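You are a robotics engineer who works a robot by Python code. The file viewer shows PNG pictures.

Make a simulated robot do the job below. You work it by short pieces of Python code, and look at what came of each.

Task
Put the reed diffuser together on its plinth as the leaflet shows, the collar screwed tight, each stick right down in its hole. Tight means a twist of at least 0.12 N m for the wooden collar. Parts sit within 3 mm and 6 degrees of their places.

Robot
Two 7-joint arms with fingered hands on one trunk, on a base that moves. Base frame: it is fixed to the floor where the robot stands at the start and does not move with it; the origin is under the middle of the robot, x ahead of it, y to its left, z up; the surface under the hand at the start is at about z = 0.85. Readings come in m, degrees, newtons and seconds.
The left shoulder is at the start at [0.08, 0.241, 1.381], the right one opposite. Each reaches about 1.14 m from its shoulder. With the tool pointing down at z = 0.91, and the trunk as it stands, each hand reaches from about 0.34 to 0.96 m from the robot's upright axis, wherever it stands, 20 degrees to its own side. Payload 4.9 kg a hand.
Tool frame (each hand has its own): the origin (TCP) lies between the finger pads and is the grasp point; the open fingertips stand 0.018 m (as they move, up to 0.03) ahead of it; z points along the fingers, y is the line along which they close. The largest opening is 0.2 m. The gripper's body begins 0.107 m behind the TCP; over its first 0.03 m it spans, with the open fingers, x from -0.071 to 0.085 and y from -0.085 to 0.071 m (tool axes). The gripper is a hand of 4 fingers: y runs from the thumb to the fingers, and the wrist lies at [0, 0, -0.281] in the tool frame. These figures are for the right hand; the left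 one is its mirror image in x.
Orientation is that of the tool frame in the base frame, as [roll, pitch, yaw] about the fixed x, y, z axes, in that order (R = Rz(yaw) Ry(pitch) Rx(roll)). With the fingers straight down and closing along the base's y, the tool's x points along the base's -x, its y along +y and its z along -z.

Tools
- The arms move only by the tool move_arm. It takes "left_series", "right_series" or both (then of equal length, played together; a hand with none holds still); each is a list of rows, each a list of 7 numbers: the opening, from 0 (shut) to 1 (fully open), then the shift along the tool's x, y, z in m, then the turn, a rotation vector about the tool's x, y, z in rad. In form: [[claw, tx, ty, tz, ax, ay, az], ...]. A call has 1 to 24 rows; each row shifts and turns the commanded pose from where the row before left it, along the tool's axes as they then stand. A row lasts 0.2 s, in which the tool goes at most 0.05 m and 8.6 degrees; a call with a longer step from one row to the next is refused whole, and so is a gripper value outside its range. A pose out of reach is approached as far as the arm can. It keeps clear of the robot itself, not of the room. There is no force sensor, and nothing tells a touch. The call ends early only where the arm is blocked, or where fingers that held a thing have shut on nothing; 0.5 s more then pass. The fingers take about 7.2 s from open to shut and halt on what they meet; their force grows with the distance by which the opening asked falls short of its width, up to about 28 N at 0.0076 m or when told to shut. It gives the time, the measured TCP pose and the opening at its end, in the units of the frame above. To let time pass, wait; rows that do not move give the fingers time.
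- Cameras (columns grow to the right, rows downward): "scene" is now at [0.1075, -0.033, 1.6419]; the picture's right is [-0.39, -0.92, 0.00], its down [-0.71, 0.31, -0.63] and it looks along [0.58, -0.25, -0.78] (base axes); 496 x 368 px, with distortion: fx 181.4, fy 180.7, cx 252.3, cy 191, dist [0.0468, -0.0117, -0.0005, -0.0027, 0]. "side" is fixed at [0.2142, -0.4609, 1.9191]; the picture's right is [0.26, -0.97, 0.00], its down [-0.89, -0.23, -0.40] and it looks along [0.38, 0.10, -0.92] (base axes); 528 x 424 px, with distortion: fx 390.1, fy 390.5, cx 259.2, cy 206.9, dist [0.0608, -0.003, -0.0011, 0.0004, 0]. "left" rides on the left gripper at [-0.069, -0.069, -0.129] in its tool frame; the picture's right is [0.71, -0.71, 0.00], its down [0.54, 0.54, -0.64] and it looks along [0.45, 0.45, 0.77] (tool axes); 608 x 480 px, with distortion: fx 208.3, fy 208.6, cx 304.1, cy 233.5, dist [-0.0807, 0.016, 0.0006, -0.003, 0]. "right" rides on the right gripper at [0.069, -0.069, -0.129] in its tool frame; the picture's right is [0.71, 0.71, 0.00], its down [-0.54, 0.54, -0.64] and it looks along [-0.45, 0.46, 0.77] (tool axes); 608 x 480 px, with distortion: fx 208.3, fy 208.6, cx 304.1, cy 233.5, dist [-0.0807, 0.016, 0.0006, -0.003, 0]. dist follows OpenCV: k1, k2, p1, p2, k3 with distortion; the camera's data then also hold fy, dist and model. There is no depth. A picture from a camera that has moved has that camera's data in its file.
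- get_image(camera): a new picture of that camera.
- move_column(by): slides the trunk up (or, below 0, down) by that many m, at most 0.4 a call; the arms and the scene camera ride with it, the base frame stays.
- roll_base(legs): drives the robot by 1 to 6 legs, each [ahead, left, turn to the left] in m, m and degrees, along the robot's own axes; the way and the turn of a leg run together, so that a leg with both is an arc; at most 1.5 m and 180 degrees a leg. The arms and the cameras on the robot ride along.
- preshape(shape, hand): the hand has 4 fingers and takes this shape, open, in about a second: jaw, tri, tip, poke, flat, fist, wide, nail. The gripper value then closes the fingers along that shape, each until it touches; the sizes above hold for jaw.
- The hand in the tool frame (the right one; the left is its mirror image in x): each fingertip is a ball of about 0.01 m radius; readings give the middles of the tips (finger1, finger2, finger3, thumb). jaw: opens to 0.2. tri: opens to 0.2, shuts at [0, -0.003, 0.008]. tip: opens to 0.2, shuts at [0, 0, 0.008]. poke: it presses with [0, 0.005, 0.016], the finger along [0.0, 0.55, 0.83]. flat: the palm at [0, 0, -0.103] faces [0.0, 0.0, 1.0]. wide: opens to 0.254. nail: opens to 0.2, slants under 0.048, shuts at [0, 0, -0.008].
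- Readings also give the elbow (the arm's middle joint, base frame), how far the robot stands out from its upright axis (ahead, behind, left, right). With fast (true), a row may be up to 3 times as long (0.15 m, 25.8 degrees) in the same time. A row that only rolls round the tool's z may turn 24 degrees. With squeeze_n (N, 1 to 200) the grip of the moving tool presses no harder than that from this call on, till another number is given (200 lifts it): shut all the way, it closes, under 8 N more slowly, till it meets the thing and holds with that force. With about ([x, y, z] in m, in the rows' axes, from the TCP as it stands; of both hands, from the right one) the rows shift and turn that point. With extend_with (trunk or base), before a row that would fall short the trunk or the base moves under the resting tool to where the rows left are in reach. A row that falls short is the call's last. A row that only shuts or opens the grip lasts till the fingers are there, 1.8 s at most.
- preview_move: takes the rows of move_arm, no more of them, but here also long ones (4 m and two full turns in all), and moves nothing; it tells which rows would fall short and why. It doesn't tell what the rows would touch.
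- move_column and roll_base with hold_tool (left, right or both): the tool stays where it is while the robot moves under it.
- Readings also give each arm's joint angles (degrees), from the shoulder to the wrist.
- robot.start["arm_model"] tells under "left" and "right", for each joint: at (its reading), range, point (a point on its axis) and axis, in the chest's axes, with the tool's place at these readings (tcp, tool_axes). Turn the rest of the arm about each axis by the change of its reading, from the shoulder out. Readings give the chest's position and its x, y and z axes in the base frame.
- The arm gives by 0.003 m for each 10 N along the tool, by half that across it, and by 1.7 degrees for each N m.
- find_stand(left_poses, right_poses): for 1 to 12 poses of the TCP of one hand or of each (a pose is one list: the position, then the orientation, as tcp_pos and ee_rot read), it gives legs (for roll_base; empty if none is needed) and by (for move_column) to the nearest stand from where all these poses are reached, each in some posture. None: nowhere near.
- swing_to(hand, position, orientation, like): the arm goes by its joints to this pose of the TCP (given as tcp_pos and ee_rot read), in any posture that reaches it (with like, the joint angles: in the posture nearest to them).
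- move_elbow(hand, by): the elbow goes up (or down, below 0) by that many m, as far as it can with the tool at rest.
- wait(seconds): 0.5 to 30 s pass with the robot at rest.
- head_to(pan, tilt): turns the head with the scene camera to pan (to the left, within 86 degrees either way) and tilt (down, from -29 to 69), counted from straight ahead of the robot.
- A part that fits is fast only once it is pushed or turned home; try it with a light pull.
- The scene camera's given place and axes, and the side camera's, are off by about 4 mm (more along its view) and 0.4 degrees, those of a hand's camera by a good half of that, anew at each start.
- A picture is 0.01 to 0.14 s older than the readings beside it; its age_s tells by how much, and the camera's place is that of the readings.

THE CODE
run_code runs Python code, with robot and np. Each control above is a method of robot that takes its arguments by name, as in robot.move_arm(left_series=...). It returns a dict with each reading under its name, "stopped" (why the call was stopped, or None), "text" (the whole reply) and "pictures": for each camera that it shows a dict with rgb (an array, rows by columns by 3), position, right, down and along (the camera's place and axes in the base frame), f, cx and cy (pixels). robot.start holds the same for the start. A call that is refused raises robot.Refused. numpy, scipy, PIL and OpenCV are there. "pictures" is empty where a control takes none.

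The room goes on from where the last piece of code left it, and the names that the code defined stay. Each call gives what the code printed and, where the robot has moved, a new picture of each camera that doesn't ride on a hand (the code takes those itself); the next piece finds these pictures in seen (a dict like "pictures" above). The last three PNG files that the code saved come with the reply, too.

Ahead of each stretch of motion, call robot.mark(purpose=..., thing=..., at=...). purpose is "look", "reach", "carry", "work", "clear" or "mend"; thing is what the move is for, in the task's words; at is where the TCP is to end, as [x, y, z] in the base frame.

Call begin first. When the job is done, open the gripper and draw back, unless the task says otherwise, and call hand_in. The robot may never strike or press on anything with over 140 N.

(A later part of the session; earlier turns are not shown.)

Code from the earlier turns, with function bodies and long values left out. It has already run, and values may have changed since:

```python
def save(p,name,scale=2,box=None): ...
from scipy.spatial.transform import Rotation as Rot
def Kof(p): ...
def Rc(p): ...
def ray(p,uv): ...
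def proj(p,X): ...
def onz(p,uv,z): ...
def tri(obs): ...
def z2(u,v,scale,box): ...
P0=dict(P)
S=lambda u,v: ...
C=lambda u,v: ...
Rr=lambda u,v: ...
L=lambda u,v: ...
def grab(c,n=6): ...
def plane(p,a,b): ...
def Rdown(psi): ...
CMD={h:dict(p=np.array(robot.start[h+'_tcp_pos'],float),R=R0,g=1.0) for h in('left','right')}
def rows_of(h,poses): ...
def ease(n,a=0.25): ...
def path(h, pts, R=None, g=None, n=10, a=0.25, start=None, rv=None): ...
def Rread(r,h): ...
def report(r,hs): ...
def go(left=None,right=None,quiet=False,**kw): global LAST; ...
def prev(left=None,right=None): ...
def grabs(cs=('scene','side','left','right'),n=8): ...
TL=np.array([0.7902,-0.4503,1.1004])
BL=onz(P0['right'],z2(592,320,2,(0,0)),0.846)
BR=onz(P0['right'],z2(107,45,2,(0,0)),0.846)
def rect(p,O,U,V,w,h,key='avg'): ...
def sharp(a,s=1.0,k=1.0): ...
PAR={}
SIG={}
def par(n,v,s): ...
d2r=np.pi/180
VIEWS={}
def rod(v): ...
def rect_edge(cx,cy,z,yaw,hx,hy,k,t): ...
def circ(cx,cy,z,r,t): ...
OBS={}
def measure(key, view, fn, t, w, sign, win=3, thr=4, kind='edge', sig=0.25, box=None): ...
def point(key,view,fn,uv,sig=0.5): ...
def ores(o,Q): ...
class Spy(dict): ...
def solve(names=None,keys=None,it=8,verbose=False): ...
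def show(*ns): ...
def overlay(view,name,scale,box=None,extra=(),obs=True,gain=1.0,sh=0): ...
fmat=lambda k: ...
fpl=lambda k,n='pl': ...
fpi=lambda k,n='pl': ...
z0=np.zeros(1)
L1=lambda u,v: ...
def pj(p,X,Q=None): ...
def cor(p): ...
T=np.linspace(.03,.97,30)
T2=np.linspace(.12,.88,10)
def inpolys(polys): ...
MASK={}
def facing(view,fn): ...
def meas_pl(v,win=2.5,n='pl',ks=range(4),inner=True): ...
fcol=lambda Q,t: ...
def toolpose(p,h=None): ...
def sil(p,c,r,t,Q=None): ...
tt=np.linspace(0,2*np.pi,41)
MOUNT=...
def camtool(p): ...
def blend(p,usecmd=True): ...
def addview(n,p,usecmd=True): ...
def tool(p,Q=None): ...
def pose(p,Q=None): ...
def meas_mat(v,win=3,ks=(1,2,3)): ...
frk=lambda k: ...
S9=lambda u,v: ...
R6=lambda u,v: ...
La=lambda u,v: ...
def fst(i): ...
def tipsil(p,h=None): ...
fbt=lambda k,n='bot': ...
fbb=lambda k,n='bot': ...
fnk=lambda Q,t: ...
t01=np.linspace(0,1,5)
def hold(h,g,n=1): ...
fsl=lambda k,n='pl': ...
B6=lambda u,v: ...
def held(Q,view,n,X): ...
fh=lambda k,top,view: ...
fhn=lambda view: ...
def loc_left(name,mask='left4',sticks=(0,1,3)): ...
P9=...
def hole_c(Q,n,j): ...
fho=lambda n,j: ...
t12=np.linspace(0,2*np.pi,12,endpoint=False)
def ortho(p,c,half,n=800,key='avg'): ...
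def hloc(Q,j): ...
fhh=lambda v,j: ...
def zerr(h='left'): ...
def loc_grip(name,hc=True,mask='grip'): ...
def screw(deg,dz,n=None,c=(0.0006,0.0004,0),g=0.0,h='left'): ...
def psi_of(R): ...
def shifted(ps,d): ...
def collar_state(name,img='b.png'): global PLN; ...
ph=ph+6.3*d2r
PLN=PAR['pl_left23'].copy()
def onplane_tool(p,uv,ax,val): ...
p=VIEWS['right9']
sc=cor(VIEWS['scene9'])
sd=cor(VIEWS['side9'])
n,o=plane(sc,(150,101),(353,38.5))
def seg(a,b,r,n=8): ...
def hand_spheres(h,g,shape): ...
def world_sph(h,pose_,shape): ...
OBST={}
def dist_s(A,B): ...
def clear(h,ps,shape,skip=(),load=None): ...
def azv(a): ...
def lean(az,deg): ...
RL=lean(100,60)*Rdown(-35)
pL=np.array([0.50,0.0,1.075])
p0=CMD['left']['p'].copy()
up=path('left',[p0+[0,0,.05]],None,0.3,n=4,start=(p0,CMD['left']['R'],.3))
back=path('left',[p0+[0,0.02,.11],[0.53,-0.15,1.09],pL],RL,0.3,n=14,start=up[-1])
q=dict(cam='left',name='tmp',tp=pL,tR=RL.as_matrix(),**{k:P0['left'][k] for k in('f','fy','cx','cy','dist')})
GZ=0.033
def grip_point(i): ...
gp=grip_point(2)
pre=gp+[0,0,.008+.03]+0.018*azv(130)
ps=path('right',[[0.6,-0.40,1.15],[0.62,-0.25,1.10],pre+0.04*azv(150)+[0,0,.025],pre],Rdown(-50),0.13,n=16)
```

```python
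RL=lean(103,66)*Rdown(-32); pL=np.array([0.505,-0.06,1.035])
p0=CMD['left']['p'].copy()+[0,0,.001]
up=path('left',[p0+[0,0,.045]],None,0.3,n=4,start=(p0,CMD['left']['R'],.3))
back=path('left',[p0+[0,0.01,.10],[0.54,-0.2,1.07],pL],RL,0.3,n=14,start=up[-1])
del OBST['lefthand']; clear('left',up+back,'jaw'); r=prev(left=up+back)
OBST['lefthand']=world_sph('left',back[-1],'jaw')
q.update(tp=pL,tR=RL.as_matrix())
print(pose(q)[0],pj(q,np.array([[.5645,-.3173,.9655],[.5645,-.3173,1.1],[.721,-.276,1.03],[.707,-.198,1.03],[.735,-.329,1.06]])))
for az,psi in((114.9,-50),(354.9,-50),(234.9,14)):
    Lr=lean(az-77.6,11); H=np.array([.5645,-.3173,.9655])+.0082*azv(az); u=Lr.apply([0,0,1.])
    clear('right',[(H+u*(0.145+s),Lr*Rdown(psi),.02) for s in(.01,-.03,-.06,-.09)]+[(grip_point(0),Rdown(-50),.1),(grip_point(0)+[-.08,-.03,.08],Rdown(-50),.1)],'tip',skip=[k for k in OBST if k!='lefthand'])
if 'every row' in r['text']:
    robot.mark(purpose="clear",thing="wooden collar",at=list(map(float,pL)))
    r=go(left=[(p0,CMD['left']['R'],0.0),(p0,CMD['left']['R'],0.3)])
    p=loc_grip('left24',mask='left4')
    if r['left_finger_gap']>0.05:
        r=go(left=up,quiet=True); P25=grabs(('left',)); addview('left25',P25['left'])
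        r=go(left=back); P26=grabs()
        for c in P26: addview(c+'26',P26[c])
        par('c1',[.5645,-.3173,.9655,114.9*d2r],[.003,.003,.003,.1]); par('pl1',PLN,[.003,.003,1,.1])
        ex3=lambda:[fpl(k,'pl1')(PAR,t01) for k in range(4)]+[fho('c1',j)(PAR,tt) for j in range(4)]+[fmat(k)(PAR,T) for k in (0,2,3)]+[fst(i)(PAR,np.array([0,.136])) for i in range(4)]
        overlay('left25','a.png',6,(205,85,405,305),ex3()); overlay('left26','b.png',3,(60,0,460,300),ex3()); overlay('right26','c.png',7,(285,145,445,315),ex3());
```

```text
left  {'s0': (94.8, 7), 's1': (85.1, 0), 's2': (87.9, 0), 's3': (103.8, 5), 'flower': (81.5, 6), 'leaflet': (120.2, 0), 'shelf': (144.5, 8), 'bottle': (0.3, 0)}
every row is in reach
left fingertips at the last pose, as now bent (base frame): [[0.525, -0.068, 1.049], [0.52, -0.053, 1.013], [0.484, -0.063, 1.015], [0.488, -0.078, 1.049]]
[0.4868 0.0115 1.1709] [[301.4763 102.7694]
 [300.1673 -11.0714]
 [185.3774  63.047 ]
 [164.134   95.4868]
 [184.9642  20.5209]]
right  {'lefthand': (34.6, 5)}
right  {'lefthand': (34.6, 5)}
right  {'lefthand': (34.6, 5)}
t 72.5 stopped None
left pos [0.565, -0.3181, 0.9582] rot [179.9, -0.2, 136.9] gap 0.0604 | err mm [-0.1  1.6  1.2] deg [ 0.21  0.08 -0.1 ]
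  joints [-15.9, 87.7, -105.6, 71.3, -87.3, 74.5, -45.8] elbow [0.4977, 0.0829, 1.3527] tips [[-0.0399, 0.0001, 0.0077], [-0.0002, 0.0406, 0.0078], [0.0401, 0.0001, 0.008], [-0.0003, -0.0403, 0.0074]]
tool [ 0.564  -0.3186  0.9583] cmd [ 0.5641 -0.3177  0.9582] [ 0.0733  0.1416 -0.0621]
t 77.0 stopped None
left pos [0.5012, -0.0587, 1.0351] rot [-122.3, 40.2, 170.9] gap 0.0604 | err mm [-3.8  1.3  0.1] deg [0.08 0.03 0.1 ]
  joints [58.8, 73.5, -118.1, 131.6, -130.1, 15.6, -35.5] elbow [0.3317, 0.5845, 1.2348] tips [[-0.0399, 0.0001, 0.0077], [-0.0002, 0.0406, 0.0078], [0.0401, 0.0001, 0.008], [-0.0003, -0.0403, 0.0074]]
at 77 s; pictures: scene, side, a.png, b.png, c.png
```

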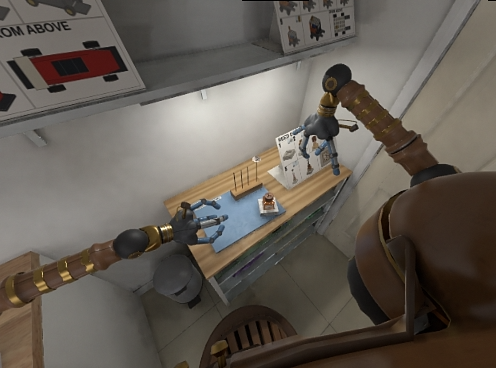

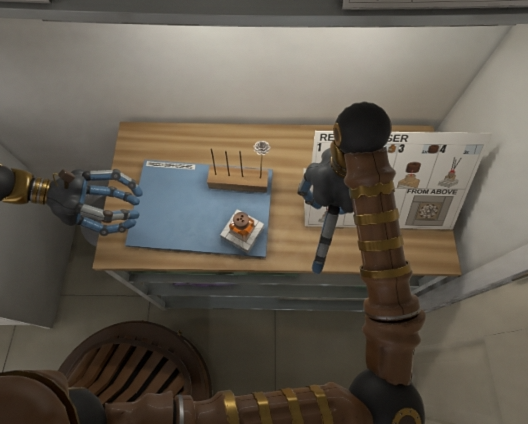

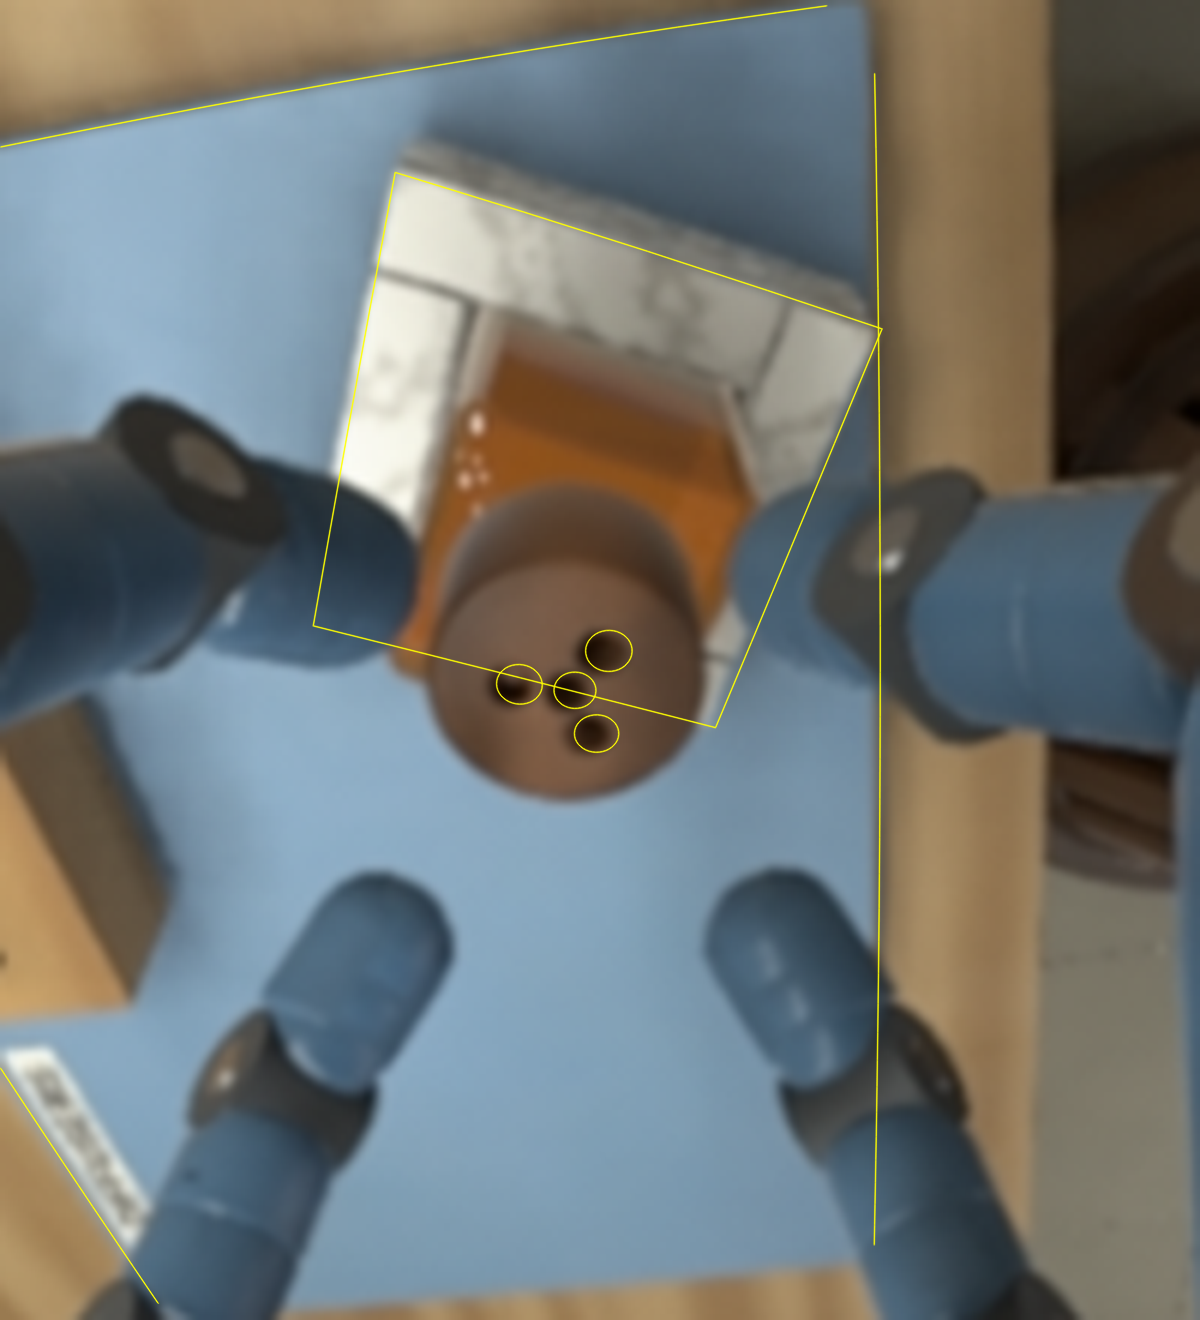

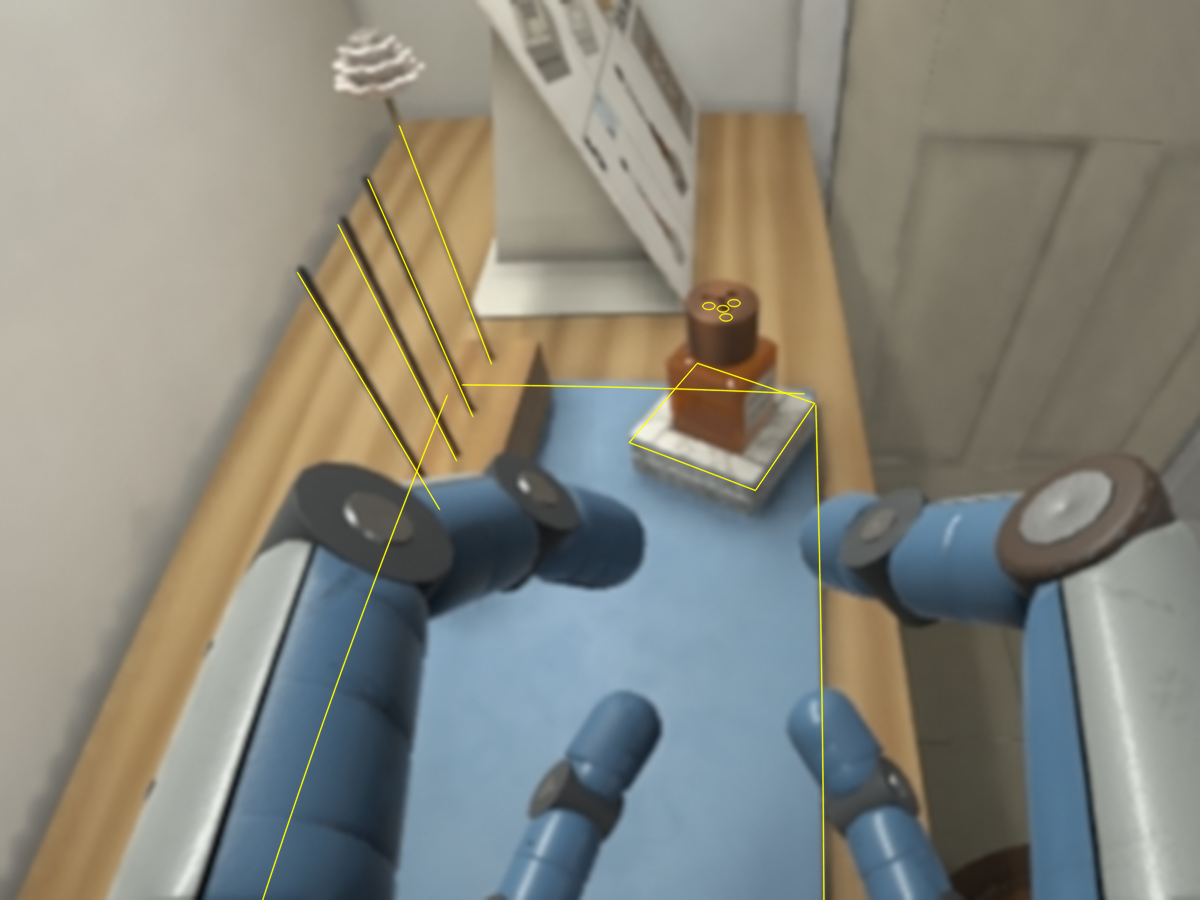

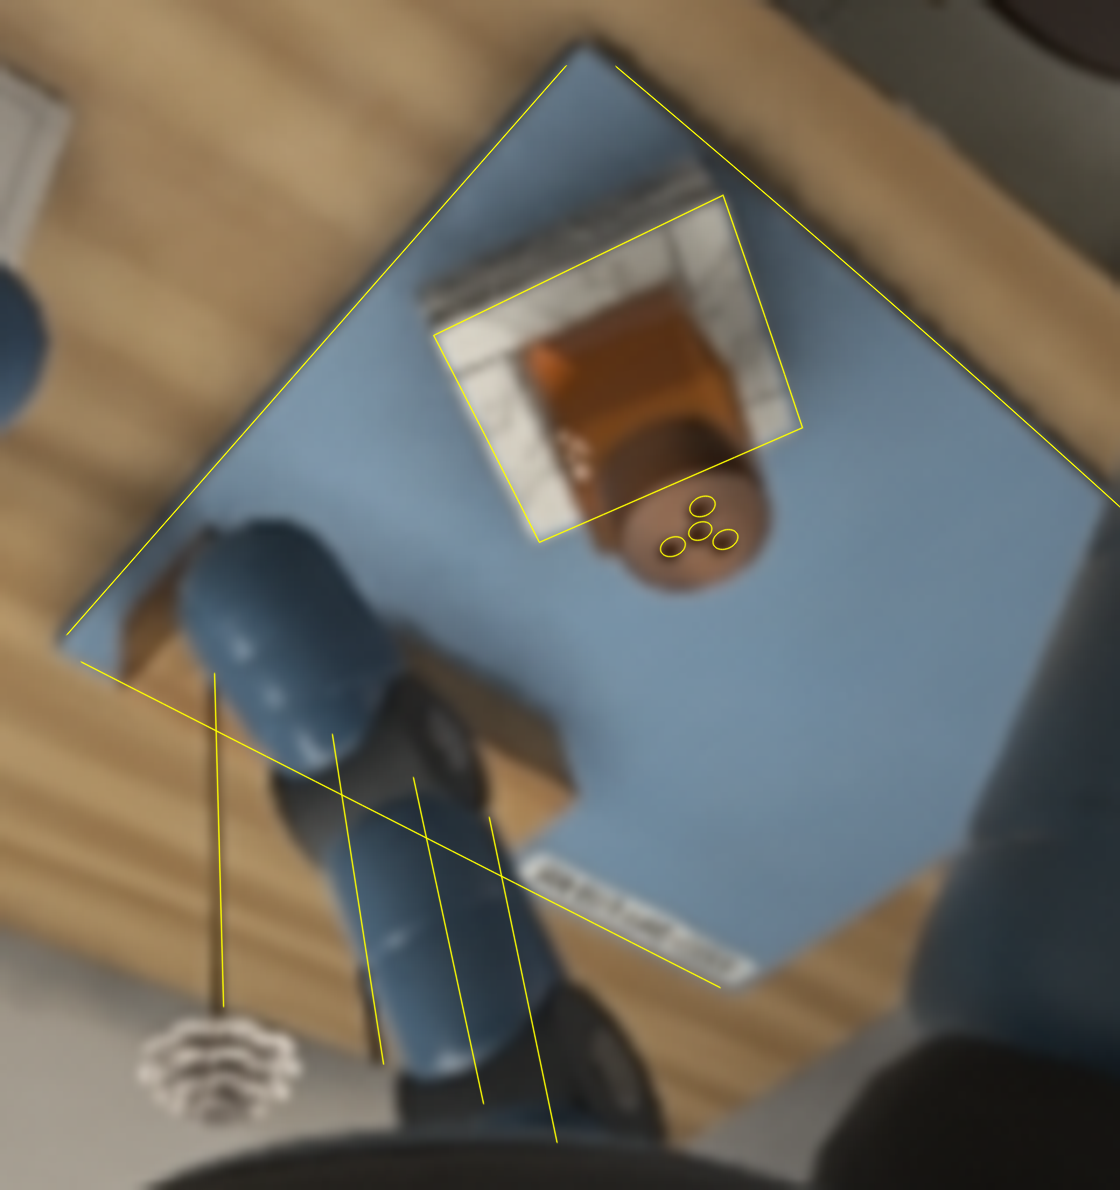

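```python
addview('left26',P26['left'],False); SIG['v_left26'][:3]=.0008; print(camtool(P26['left'])[0],P26['left']['tp'])
MASK['left26']=MASK['left25']=MASK['left8']; MASK['right26']=MASK['right9']
for v in('left25','right26','scene26'): meas_mat(v,3,(2,3))
measure(('mat',2),'left26',fmat(2),np.linspace(.3,.97,30),[-.5,0,1],-1,4,6,box=MASK['left26']);measure(('mat',3),'left26',fmat(3),np.r_[.03,.06,np.linspace(.45,.7,8)],[-.5,0,1],-1,4,6)
measure(('rack',2),'left26',frk(2),np.linspace(.35,.95,12),[1,0,0],-1,4,6)
B3=lambda u,v:z2(u,v,3,(60,0))
point(('init','rack',3),'left26',(lambda Q:frk(3)(Q,z0)[0]),B3(540,340),.6)
for i in range(4): measure(('stick',i),'left26',fst(i),np.linspace(.035,.125,12),[1,1,0],-1,3,4,kind='line')
for v in('left25','right26','side26','left26'):
    for k in range(4):
        ok={'left25':(0,2,3),'right26':(0,2,3),'side26':(1,2,3),'left26':(0,1,2)}[v]
        if k in ok:
            t_=T2
            if v=='left25' and k==0: t_=np.linspace(.05,.55,8)
            if v=='left25' and k==2: t_=np.linspace(.7,.95,6)
            if v=='left26' and k==0: t_=np.linspace(.55,.95,6)
            measure(('plo',k),v,fpl(k,'pl1'),t_,[1,0,0],-1,3.5 if v=='left26' else 2,8,box=MASK.get(v))
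for it in range(2):
    for j in range(4): measure(('hole',j),'left25',fho('c1',j),t12,[1,0,0],1,1.8,3)
    solve(['c1','v_left25','pl1'])
fc1=lambda Q,t:circ(*Q['c1'][:2],Q['c1'][2]-.0015,0.021,t)
measure(('c1rim',),'left26',fc1,np.radians(np.linspace(220,345,10)),[-1,0,1] if 0 else [0,1,0],1,5,3)
measure(('c1rim',),'right26',fc1,np.radians(np.linspace(25,160,10)),[-1,0,1],1,2,3)
measure(('c1rim',),'left25',fc1,np.radians(np.linspace(25,150,10)),[-1,0,1],1,2,3)
keep=lambda kk: not(kk[1] in ['left%d'%i for i in range(12,25)] and kk[0][0] in('hole','slab'))
solve([n for n in PAR if n!='v_tmp'],keys=keep); show('m_left','m_right','m_side','m_scene','v_left26','mat','pl1','c1','s0','s1','s2','s3','rack','i_left')
for k,o in OBS.items():
    if k[1] in('left26','left25','right26'): print(k,len(o['t']),np.median(ores(o,PAR)).round(2))
overlay('left26','b.png',6,(140,0,350,180),ex3());overlay('left26','a.png',16,(265,85,340,175),obs=False,gain=1.5,sh=1);
```

```text
[ 0.5026 -0.0586  1.0365] [ 0.5019 -0.0587  1.0358]
m_left [ 0.0015 -0.0007  0.0068 -0.0006  0.0044  0.0008] +- [0.0003 0.0004 0.0006 0.0012 0.0009 0.0009]
m_right [ 0.0017  0.0016  0.0009 -0.0025  0.0022  0.002 ] +- [0.001  0.0008 0.0012 0.0021 0.0023 0.0016]
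m_side [-0.0002  0.0001  0.0007 -0.0017 -0.0005 -0.0008] +- [0.0022 0.0026 0.0025 0.0025 0.0022 0.0012]
m_scene [ 0.0007 -0.0075 -0.005   0.0017  0.0017  0.0026] +- [0.0028 0.0028 0.0023 0.0037 0.0035 0.0021]
v_left26 [ 0.0002  0.0013 -0.0008  0.0015 -0.0001  0.0009] +- [0.0004 0.0006 0.0005 0.0012 0.0012 0.0011]
mat [ 0.6163 -0.1785  0.8586  0.1766  0.1397  0.1994] +- [0.0002 0.0002 0.0005 0.001  0.0002 0.0002]
pl1 [ 0.5652 -0.3178  0.     -0.2708] +- [0.0002 0.0002 1.     0.0029]
c1 [ 0.5653 -0.317   0.966   1.9742] +- [0.0002 0.0003 0.0006 0.0104]
s0 [ 0.7063 -0.1977  0.027  -0.0036  1.0357] +- [0.0003 0.0003 0.0041 0.0036 0.0028]
s1 [ 0.7128 -0.2365 -0.0079  0.0096  1.0379] +- [0.0004 0.0003 0.0049 0.0039 0.0029]
s2 [ 0.72   -0.2752  0.0163  0.0216  1.0342] +- [0.0005 0.0005 0.0057 0.0057 0.0015]
s3 [ 0.7298 -0.3274  0.0355 -0.0052  1.03  ] +- [0.0005 0.0003 0.0059 0.0032 0.03  ]
rack [ 0.7175 -0.2622  0.9007  0.1778  0.0278  0.0876] +- [0.0007 0.0003 0.0005 0.0012 0.0007 0.0002]
i_left [ 0.0019 -0.0013 -0.5219 -0.6619 -0.0007] +- [0.0011 0.0003 0.1775 0.3128 0.0004]
(('mat', 2), 'left25') 9 0.02
(('mat', 3), 'left25') 30 -0.1
(('mat', 2), 'right26') 20 -0.02
(('mat', 3), 'right26') 27 0.06
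(('mat', 2), 'left26') 12 0.05
(('mat', 3), 'left26') 10 -0.04
(('rack', 2), 'left26') 12 -0.08
(('init', 'rack', 3), 'left26') 2 -0.42
(('stick', 0), 'left26') 12 -0.01
(('stick', 1), 'left26') 12 -0.08
(('stick', 2), 'left26') 12 0.07
(('stick', 3), 'left26') 12 0.02
(('plo', 0), 'left25') 7 -0.04
(('plo', 2), 'left25') 3 -0.05
(('plo', 3), 'left25') 8 0.05
(('plo', 0), 'right26') 10 -0.03
(('plo', 2), 'right26') 10 -0.0
(('plo', 3), 'right26') 10 -0.07
(('plo', 0), 'left26') 6 -0.0
(('plo', 1), 'left26') 10 -0.01
(('plo', 2), 'left26') 10 -0.0
(('hole', 0), 'left25') 12 0.15
(('hole', 1), 'left25') 12 0.05
(('hole', 2), 'left25') 9 0.11
(('hole', 3), 'left25') 12 0.3
(('c1rim',), 'left26') 10 -0.35
(('c1rim',), 'right26') 10 -0.05
(('c1rim',), 'left25') 10 0.2
at 77 s; pictures: b.png, a.png
```

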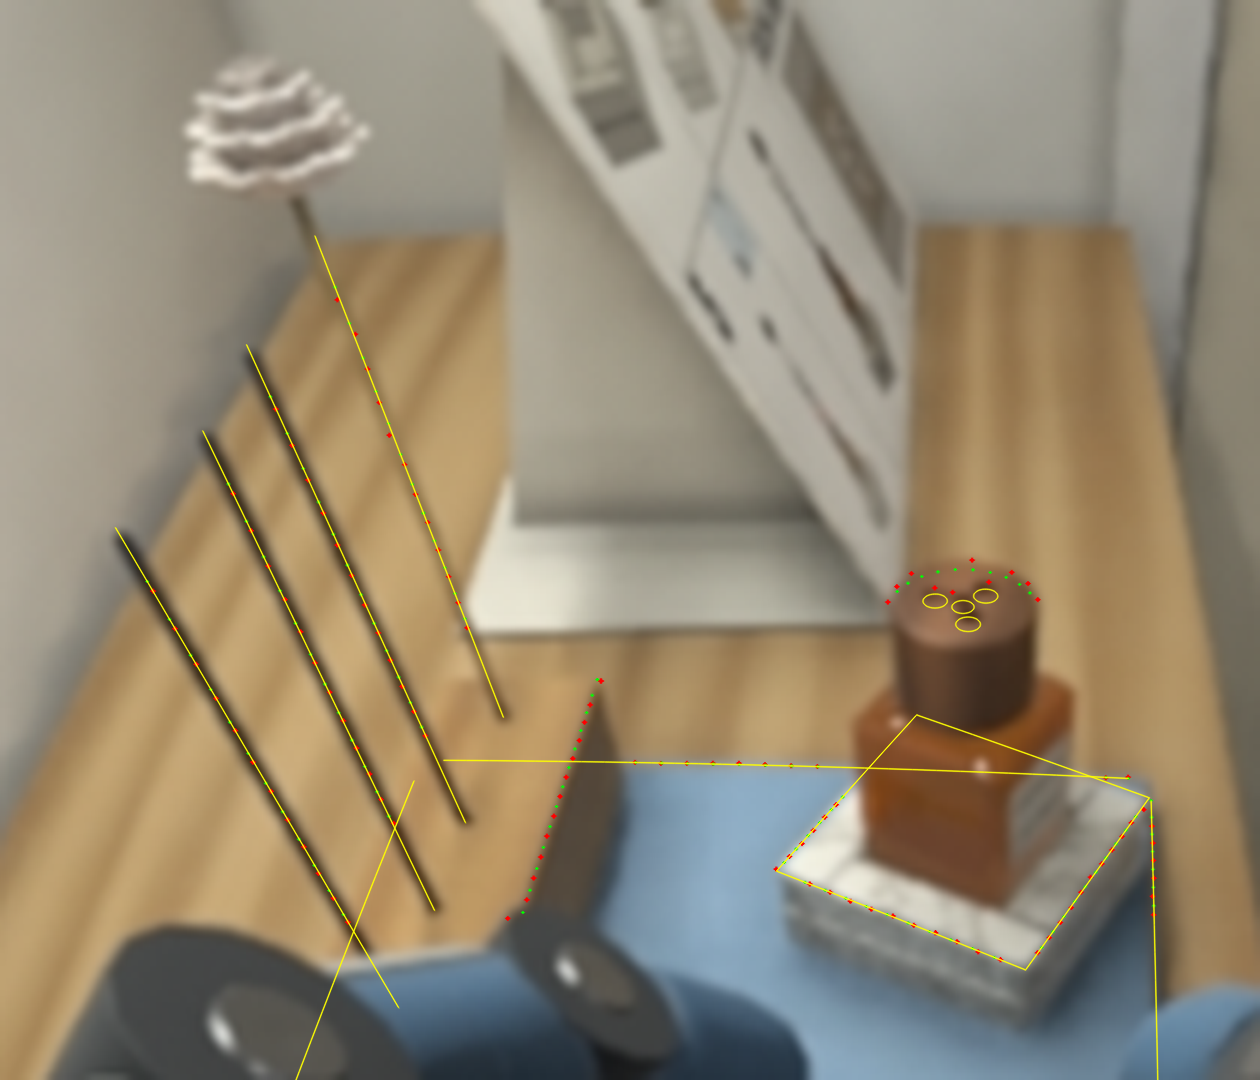

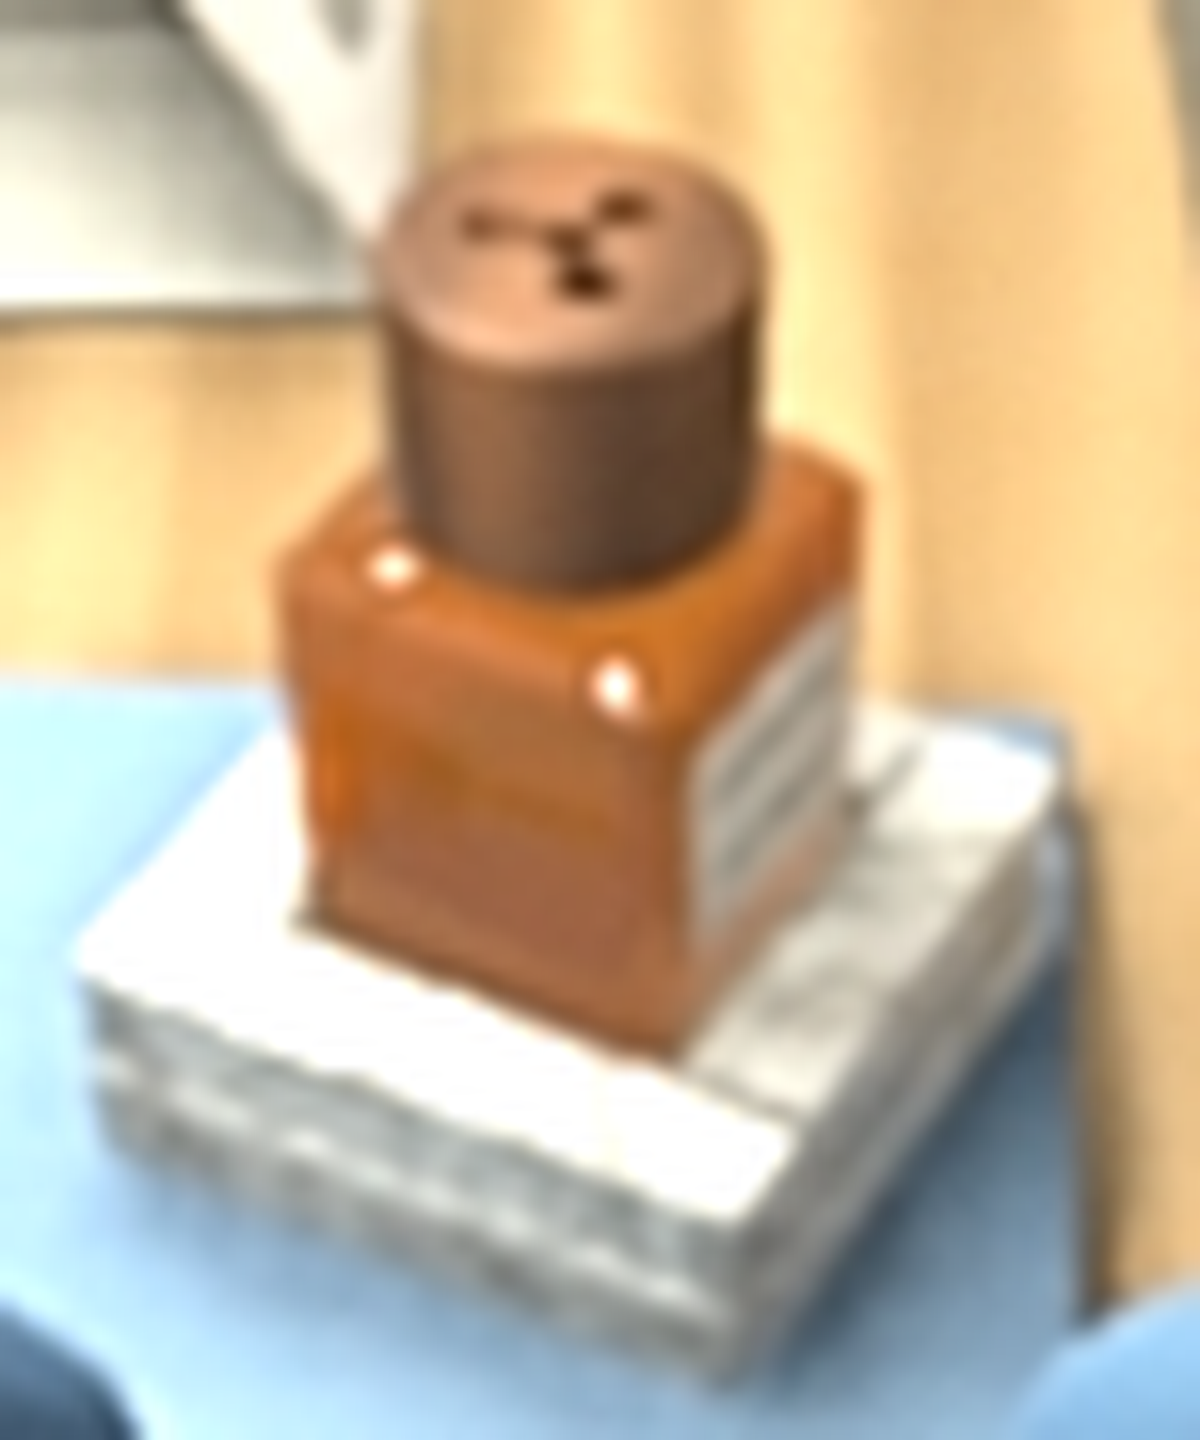

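```python
del OBS[(('c1rim',),'left26')]
for j,uv in enumerate([(584,282),(626,205),(483,221),(566,238)]): point(('hole',j),'left26',(lambda Q,j=j:hole_c(Q,'c1',j)),z2(*uv,16,(265,85)),.3)
for i,uv in enumerate([(120,534),(207,436),(249,350)]): point(('init','st',i),'left26',(lambda Q,i=i:fst(i)(Q,np.array([Q['s%d'%i][4]-Q['rack'][2]]))[0]),z2(*uv,6,(140,0)),.4)
def full(): solve([n for n in PAR if n!='v_tmp' and not n.startswith(('c_left','pl_left'))],keys=keep,it=6)
full(); show('m_left','v_left26','mat','pl1','c1','s0','s1','s2','s3','rack')
print([ores(OBS[(('hole',j),'left26')],PAR) for j in range(4)])
overlay('side26','a.png',20,(217,203,267,255),[fho('c1',j)(PAR,tt) for j in range(4)],obs=False,gain=1.3)
for i in range(4): OBST['s%d'%i]=np.array(seg(*fst(i)(PAR,np.array([0,.135 if i<3 else .15])),.002,40))
OBST['flower']=np.array([np.r_[fst(3)(PAR,np.array([.156]))[0],.024]])
gp=grip_point(2)
pre=gp+[0,0,.008+.028]+0.014*azv(130)
ps=path('right',[[0.59,-0.42,1.15],[0.63,-0.28,1.12],pre+0.03*azv(165)+[0,0,.055],pre],Rdown(-55),0.12,n=16)
clear('right',ps,'tip'); prev(right=ps)
clear('right',path('right',[gp+[0,0,.008]],None,.06,n=5,start=ps[-1]),'tip')
for j,psi in((0,-55),(2,-55),(1,12)):
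    az=PAR['c1'][3]/d2r+120*j
    Lr=lean(az-77.6,11); H=hole_c(PAR,'c1',j); u=Lr.apply([0,0,1.])
    qs=[(H+u*(0.145+s),Lr*Rdown(psi),.02) for s in(.01,-.03,-.06,-.09)]
    prev(right=ps+qs)
```

```text
m_left [ 0.0015 -0.0008  0.0067 -0.0007  0.0043  0.001 ] +- [0.0003 0.0004 0.0006 0.0012 0.0009 0.0008]
v_left26 [ 0.0001  0.0014 -0.0009  0.0015 -0.0004  0.0009] +- [0.0004 0.0006 0.0005 0.0012 0.0012 0.0011]
mat [ 0.6163 -0.1785  0.8585  0.1763  0.1397  0.1994] +- [0.0002 0.0002 0.0005 0.001  0.0002 0.0002]
pl1 [ 0.5652 -0.3178  0.     -0.2706] +- [0.0002 0.0002 1.     0.0029]
c1 [ 0.5654 -0.318   0.9675  1.9765] +- [0.0002 0.0003 0.0006 0.0103]
s0 [ 0.7063 -0.1977  0.0263 -0.0042  1.0352] +- [0.0003 0.0003 0.0039 0.0035 0.0007]
s1 [ 0.7129 -0.2365 -0.0089  0.0085  1.0354] +- [0.0004 0.0003 0.0046 0.0037 0.0008]
s2 [ 0.7201 -0.2752  0.0159  0.0205  1.0353] +- [0.0005 0.0005 0.0054 0.0055 0.0008]
s3 [ 0.7298 -0.3274  0.035  -0.0056  1.03  ] +- [0.0005 0.0003 0.0059 0.0032 0.03  ]
rack [ 0.7175 -0.2622  0.9006  0.1776  0.0278  0.0877] +- [0.0007 0.0003 0.0005 0.0012 0.0007 0.0002]
[array([-0.1397,  0.1276]), array([0.149 , 0.2628]), array([0.658 , 0.0957]), array([0.1188, 0.0159])]
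right  {'s0': (38.0, 12), 's1': (5.4, 12), 's2': (11.4, 15), 's3': (47.1, 15), 'flower': (20.8, 15), 'leaflet': (40.9, 5), 'shelf': (23.1, 10), 'bottle': (119.9, 15), 'lefthand': (81.8, 11)}
every row is in reach
right fingertips at the last pose, as now bent (base frame): [[0.629, -0.141, 1.053], [0.732, -0.247, 1.032], [0.796, -0.38, 1.053], [0.692, -0.275, 1.032]]
right  {'s0': (42.1, 0), 's1': (11.9, 0), 's2': (3.0, 4), 's3': (37.0, 4), 'flower': (11.1, 4), 'leaflet': (72.8, 0), 'shelf': (55.7, 0), 'bottle': (110.7, 4), 'lefthand': (95.3, 0)}
every row is in reach
right fingertips at the last pose, as now bent (base frame): [[0.489, -0.182, 1.036], [0.589, -0.29, 1.011], [0.656, -0.421, 1.036], [0.549, -0.318, 1.02]]
every row is in reach
right fingertips at the last pose, as now bent (base frame): [[0.491, -0.213, 1.06], [0.594, -0.313, 1.018], [0.658, -0.448, 1.012], [0.554, -0.341, 1.013]]
every row is in reach
right fingertips at the last pose, as now bent (base frame): [[0.408, -0.349, 1.014], [0.547, -0.296, 1.013], [0.689, -0.286, 1.059], [0.557, -0.344, 1.018]]
at 77 s; pictures: scene, side, a.png
```

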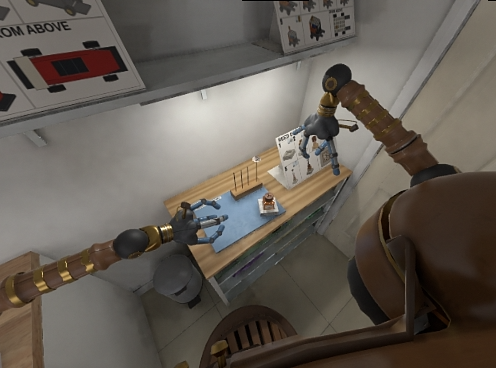

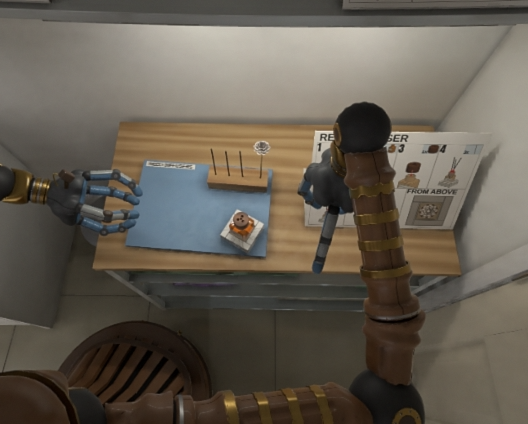

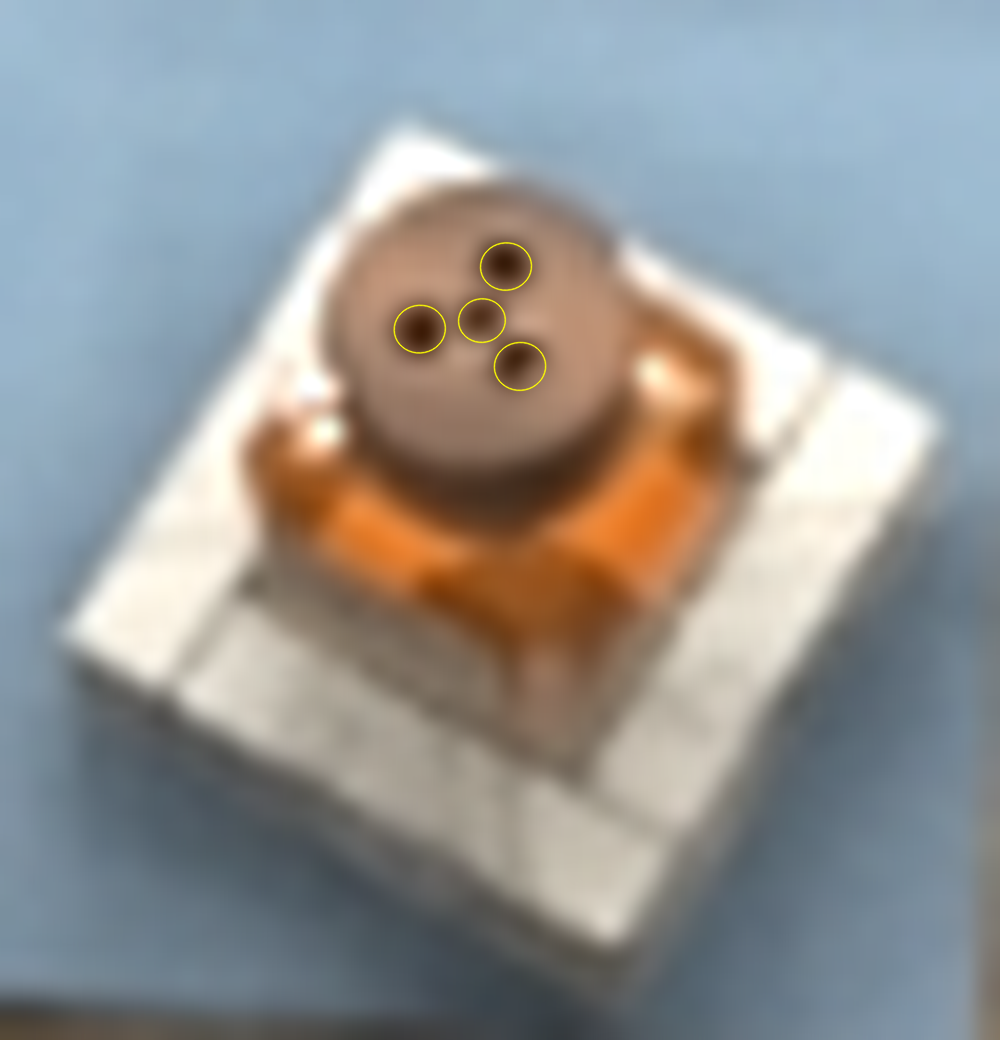

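```python
gp=grip_point(0)
pre=gp+[0,0,.008+.026]+0.006*azv(125)
ps=path('right',[[0.585,-0.42,1.15],[0.63,-0.27,1.12],pre+0.02*azv(200)+[0,0,.06],pre],Rdown(-55),0.12,n=17)
clear('right',ps,'tip'); r=prev(right=ps)
```

```text
right  {'s0': (5.5, 13), 's1': (25.3, 16), 's2': (54.5, 16), 's3': (41.2, 16), 'flower': (17.2, 16), 'leaflet': (45.2, 5), 'shelf': (17.5, 10), 'bottle': (129.9, 8), 'lefthand': (41.6, 12)}
every row is in reach
right fingertips at the last pose, as now bent (base frame): [[0.621, -0.072, 1.051], [0.725, -0.178, 1.03], [0.789, -0.311, 1.051], [0.685, -0.206, 1.03]]
at 77 s; pictures: scene, side
```

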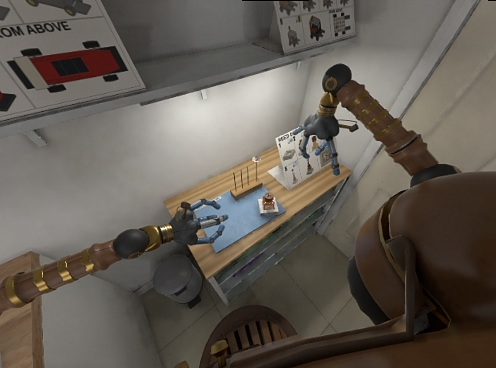

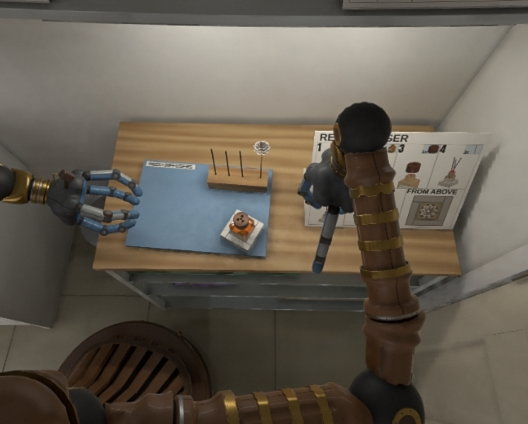

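```python
def mins(h,ps,shape,names):
    return {n:min(dist_s(world_sph(h,q,shape),OBST[n]) for q in ps) for n in names}
pre=gp+[0,0,.008+.012]+0.012*azv(130)
ps=path('right',[[0.58,-0.42,1.15],[0.61,-0.27,1.10],pre+[-.05,.02,.045],pre+0.03*azv(130)+[0,0,.025],pre],None,0.11,n=18)
ps=[(q[0],Rdown(-50*min(1,s*1.1)),q[2]) for q,s in zip(ps,ease(18))]
clear('right',ps,'tip'); r=prev(right=ps); m=mins('right',ps,'tip',OBST)
if 'every row' in r['text'] and min(m.values())>0.007 and m['lefthand']>0.02 and m['shelf']>.025:
    robot.mark(purpose="reach",thing="first reed stick",at=list(map(float,gp+[0,0,.008])))
    r=go(right=ps); P27=grabs()
    addview('right27',P27['right']); addview('left27',P27['left'],False); print(camtool(P27['right'])[0]-CMD['right']['p'])
    ex4=lambda:ex3()+[frk(k)(PAR,t01) for k in range(4)]
    overlay('right27','a.png',2,None,ex4()+tipsil(P27['right'])); overlay('left27','b.png',3,(60,0,460,300),ex4());
```

```text
right  {'s0': (11.2, 17), 's1': (29.1, 17), 's2': (45.5, 14), 's3': (44.3, 8), 'flower': (17.0, 8), 'leaflet': (48.7, 4), 'shelf': (40.7, 10), 'bottle': (110.3, 8), 'lefthand': (8.9, 11)}
every row is in reach
right fingertips at the last pose, as now bent (base frame): [[0.607, -0.076, 1.037], [0.719, -0.172, 1.016], [0.795, -0.299, 1.037], [0.682, -0.203, 1.016]]
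at 77 s; pictures: scene, side
```

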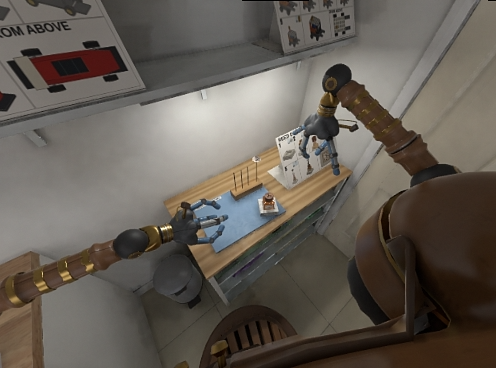

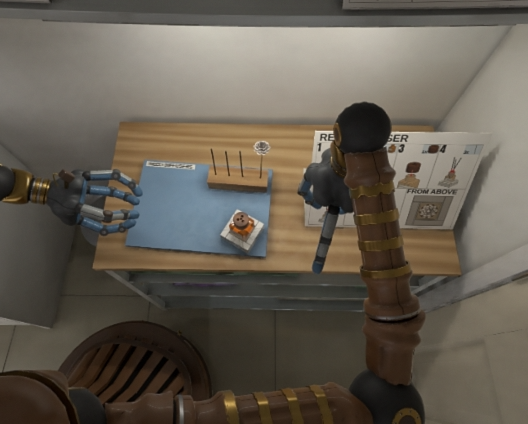

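```python
from scipy.spatial import cKDTree
from scipy.optimize import minimize
MARG=dict(shelf=.035,lefthand=.04,leaflet=.04,flower=.018,bottle=.015)
def plan(h,pts,R,g,n,shape='tip',free=None,skip=(),load=None,loadskip=(),start=None,marg={},a=.25):
    pts=np.array(pts,float); free=list(range(len(pts)-1)) if free is None else free; M=dict(MARG); M.update(marg)
    base=path(h,pts,R,g,n,a=a,start=start); p0=start[0] if start else CMD[h]['p']
    from scipy.special import comb
    s=ease(n,a); N=len(pts); Bm=np.array([comb(N,k)*s**k*(1-s)**(N-k) for k in range(N+1)]).T
    HS=[hand_spheres(h,q[2],shape) for q in base]; rel=np.array([q[1].apply(S_[:,:3]) for q,S_ in zip(base,HS)]); rad=HS[0][:,3]
    relL=None if load is None else np.array([q[1].apply(load[:,:3]) for q in base])
    tr={k:(cKDTree(B[:,:3]),B[:,3]) for k,B in OBST.items()}
    def cost(x):
        c=pts.copy(); c[free]+=x.reshape(-1,3); Pp=Bm@np.vstack([p0,c]); J=0.02*(x**2).sum()+0.3*(np.diff(np.vstack([p0,Pp]),axis=0)**2).sum()
        for k,(t_,r_) in tr.items():
            m=M.get(k,.012)
            if k not in skip:
                d,i=t_.query(rel+Pp[:,None]); d=(d-r_[i]-rad).min(1); J+=20*(np.maximum(0,min(m,d[-1],max(d[0],.004))-d)**2).sum()
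            if relL is not None and k not in loadskip:
                d,i=t_.query(relL+Pp[:,None]); d=(d-r_[i]-load[:,3]).min(1); J+=20*(np.maximum(0,min(m,d[-1],max(d[0],.004))-d)**2).sum()
        return J*1e3
    x=minimize(lambda y:cost(y*.01),np.zeros(3*len(free)),method='L-BFGS-B',options=dict(maxiter=25,eps=1e-3)).x*.01
    c=pts.copy(); c[free]+=x.reshape(-1,3); return path(h,c,R,g,n,a=a,start=start)
import time; t_=time.time()
pre=gp+[0,0,.008+.022]+0.004*azv(130)
ps=plan('right',[[0.585,-0.42,1.15],[0.63,-0.27,1.12],pre+0.02*azv(200)+[0,0,.06],pre],Rdown(-50),0.12,17)
print(time.time()-t_,np.array([q[0] for q in ps])[::2]); clear('right',ps,'tip'); r=prev(right=ps); m=mins('right',ps,'tip',OBST)
ex4=lambda:ex3()+[frk(k)(PAR,t01) for k in range(4)]
if 'every row' in r['text'] and min(m.values())>0.006 and m['lefthand']>0.02 and m['shelf']>.02:
    robot.mark(purpose="reach",thing="first reed stick",at=list(map(float,gp+[0,0,.008])))
    r=go(right=ps); P27=grabs()
    addview('right27',P27['right']); addview('left27',P27['left'],False); print(camtool(P27['right'])[0]-CMD['right']['p'])
    overlay('right27','a.png',2,None,ex4()+tipsil(P27['right'])); overlay('left27','b.png',3,(60,0,460,300),ex4());
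```

```text
0.9605834484100342 [[ 0.58   -0.5183  1.144 ]
 [ 0.583  -0.4791  1.137 ]
 [ 0.5918 -0.4118  1.1181]
 [ 0.6099 -0.3453  1.0969]
 [ 0.6374 -0.2844  1.0803]
 [ 0.67   -0.2324  1.0683]
 [ 0.6977 -0.1983  1.0554]
 [ 0.7067 -0.1924  1.0397]
 [ 0.7064 -0.195   1.0322]]
right  {'s0': (7.1, 12), 's1': (21.5, 16), 's2': (54.7, 16), 's3': (43.7, 9), 'flower': (18.0, 9), 'leaflet': (39.8, 4), 'shelf': (32.7, 11), 'bottle': (98.9, 8), 'lefthand': (38.5, 12)}
every row is in reach
right fingertips at the last pose, as now bent (base frame): [[0.612, -0.081, 1.047], [0.725, -0.178, 1.026], [0.8, -0.305, 1.047], [0.687, -0.209, 1.026]]
t 81.5 stopped None
right pos [0.7066, -0.1924, 1.0356] rot [179.9, -0.1, 129.8] gap 0.0249 | err mm [0.2 2.6 3.4] deg [ 0.14 -0.01 -0.2 ]
  joints [42.7, 81.0, -89.4, 98.4, 81.0, -91.7, 15.7] elbow [0.4314, -0.5117, 1.3116] tips [[0.1404, 0.0007, -0.008], [-0.0004, 0.0235, 0.0082], [-0.1404, 0.0006, -0.0079], [0.0016, -0.0224, 0.0074]]
[-0.0003  0.003   0.0037]
at 81 s; pictures: scene, side, a.png, b.png
```

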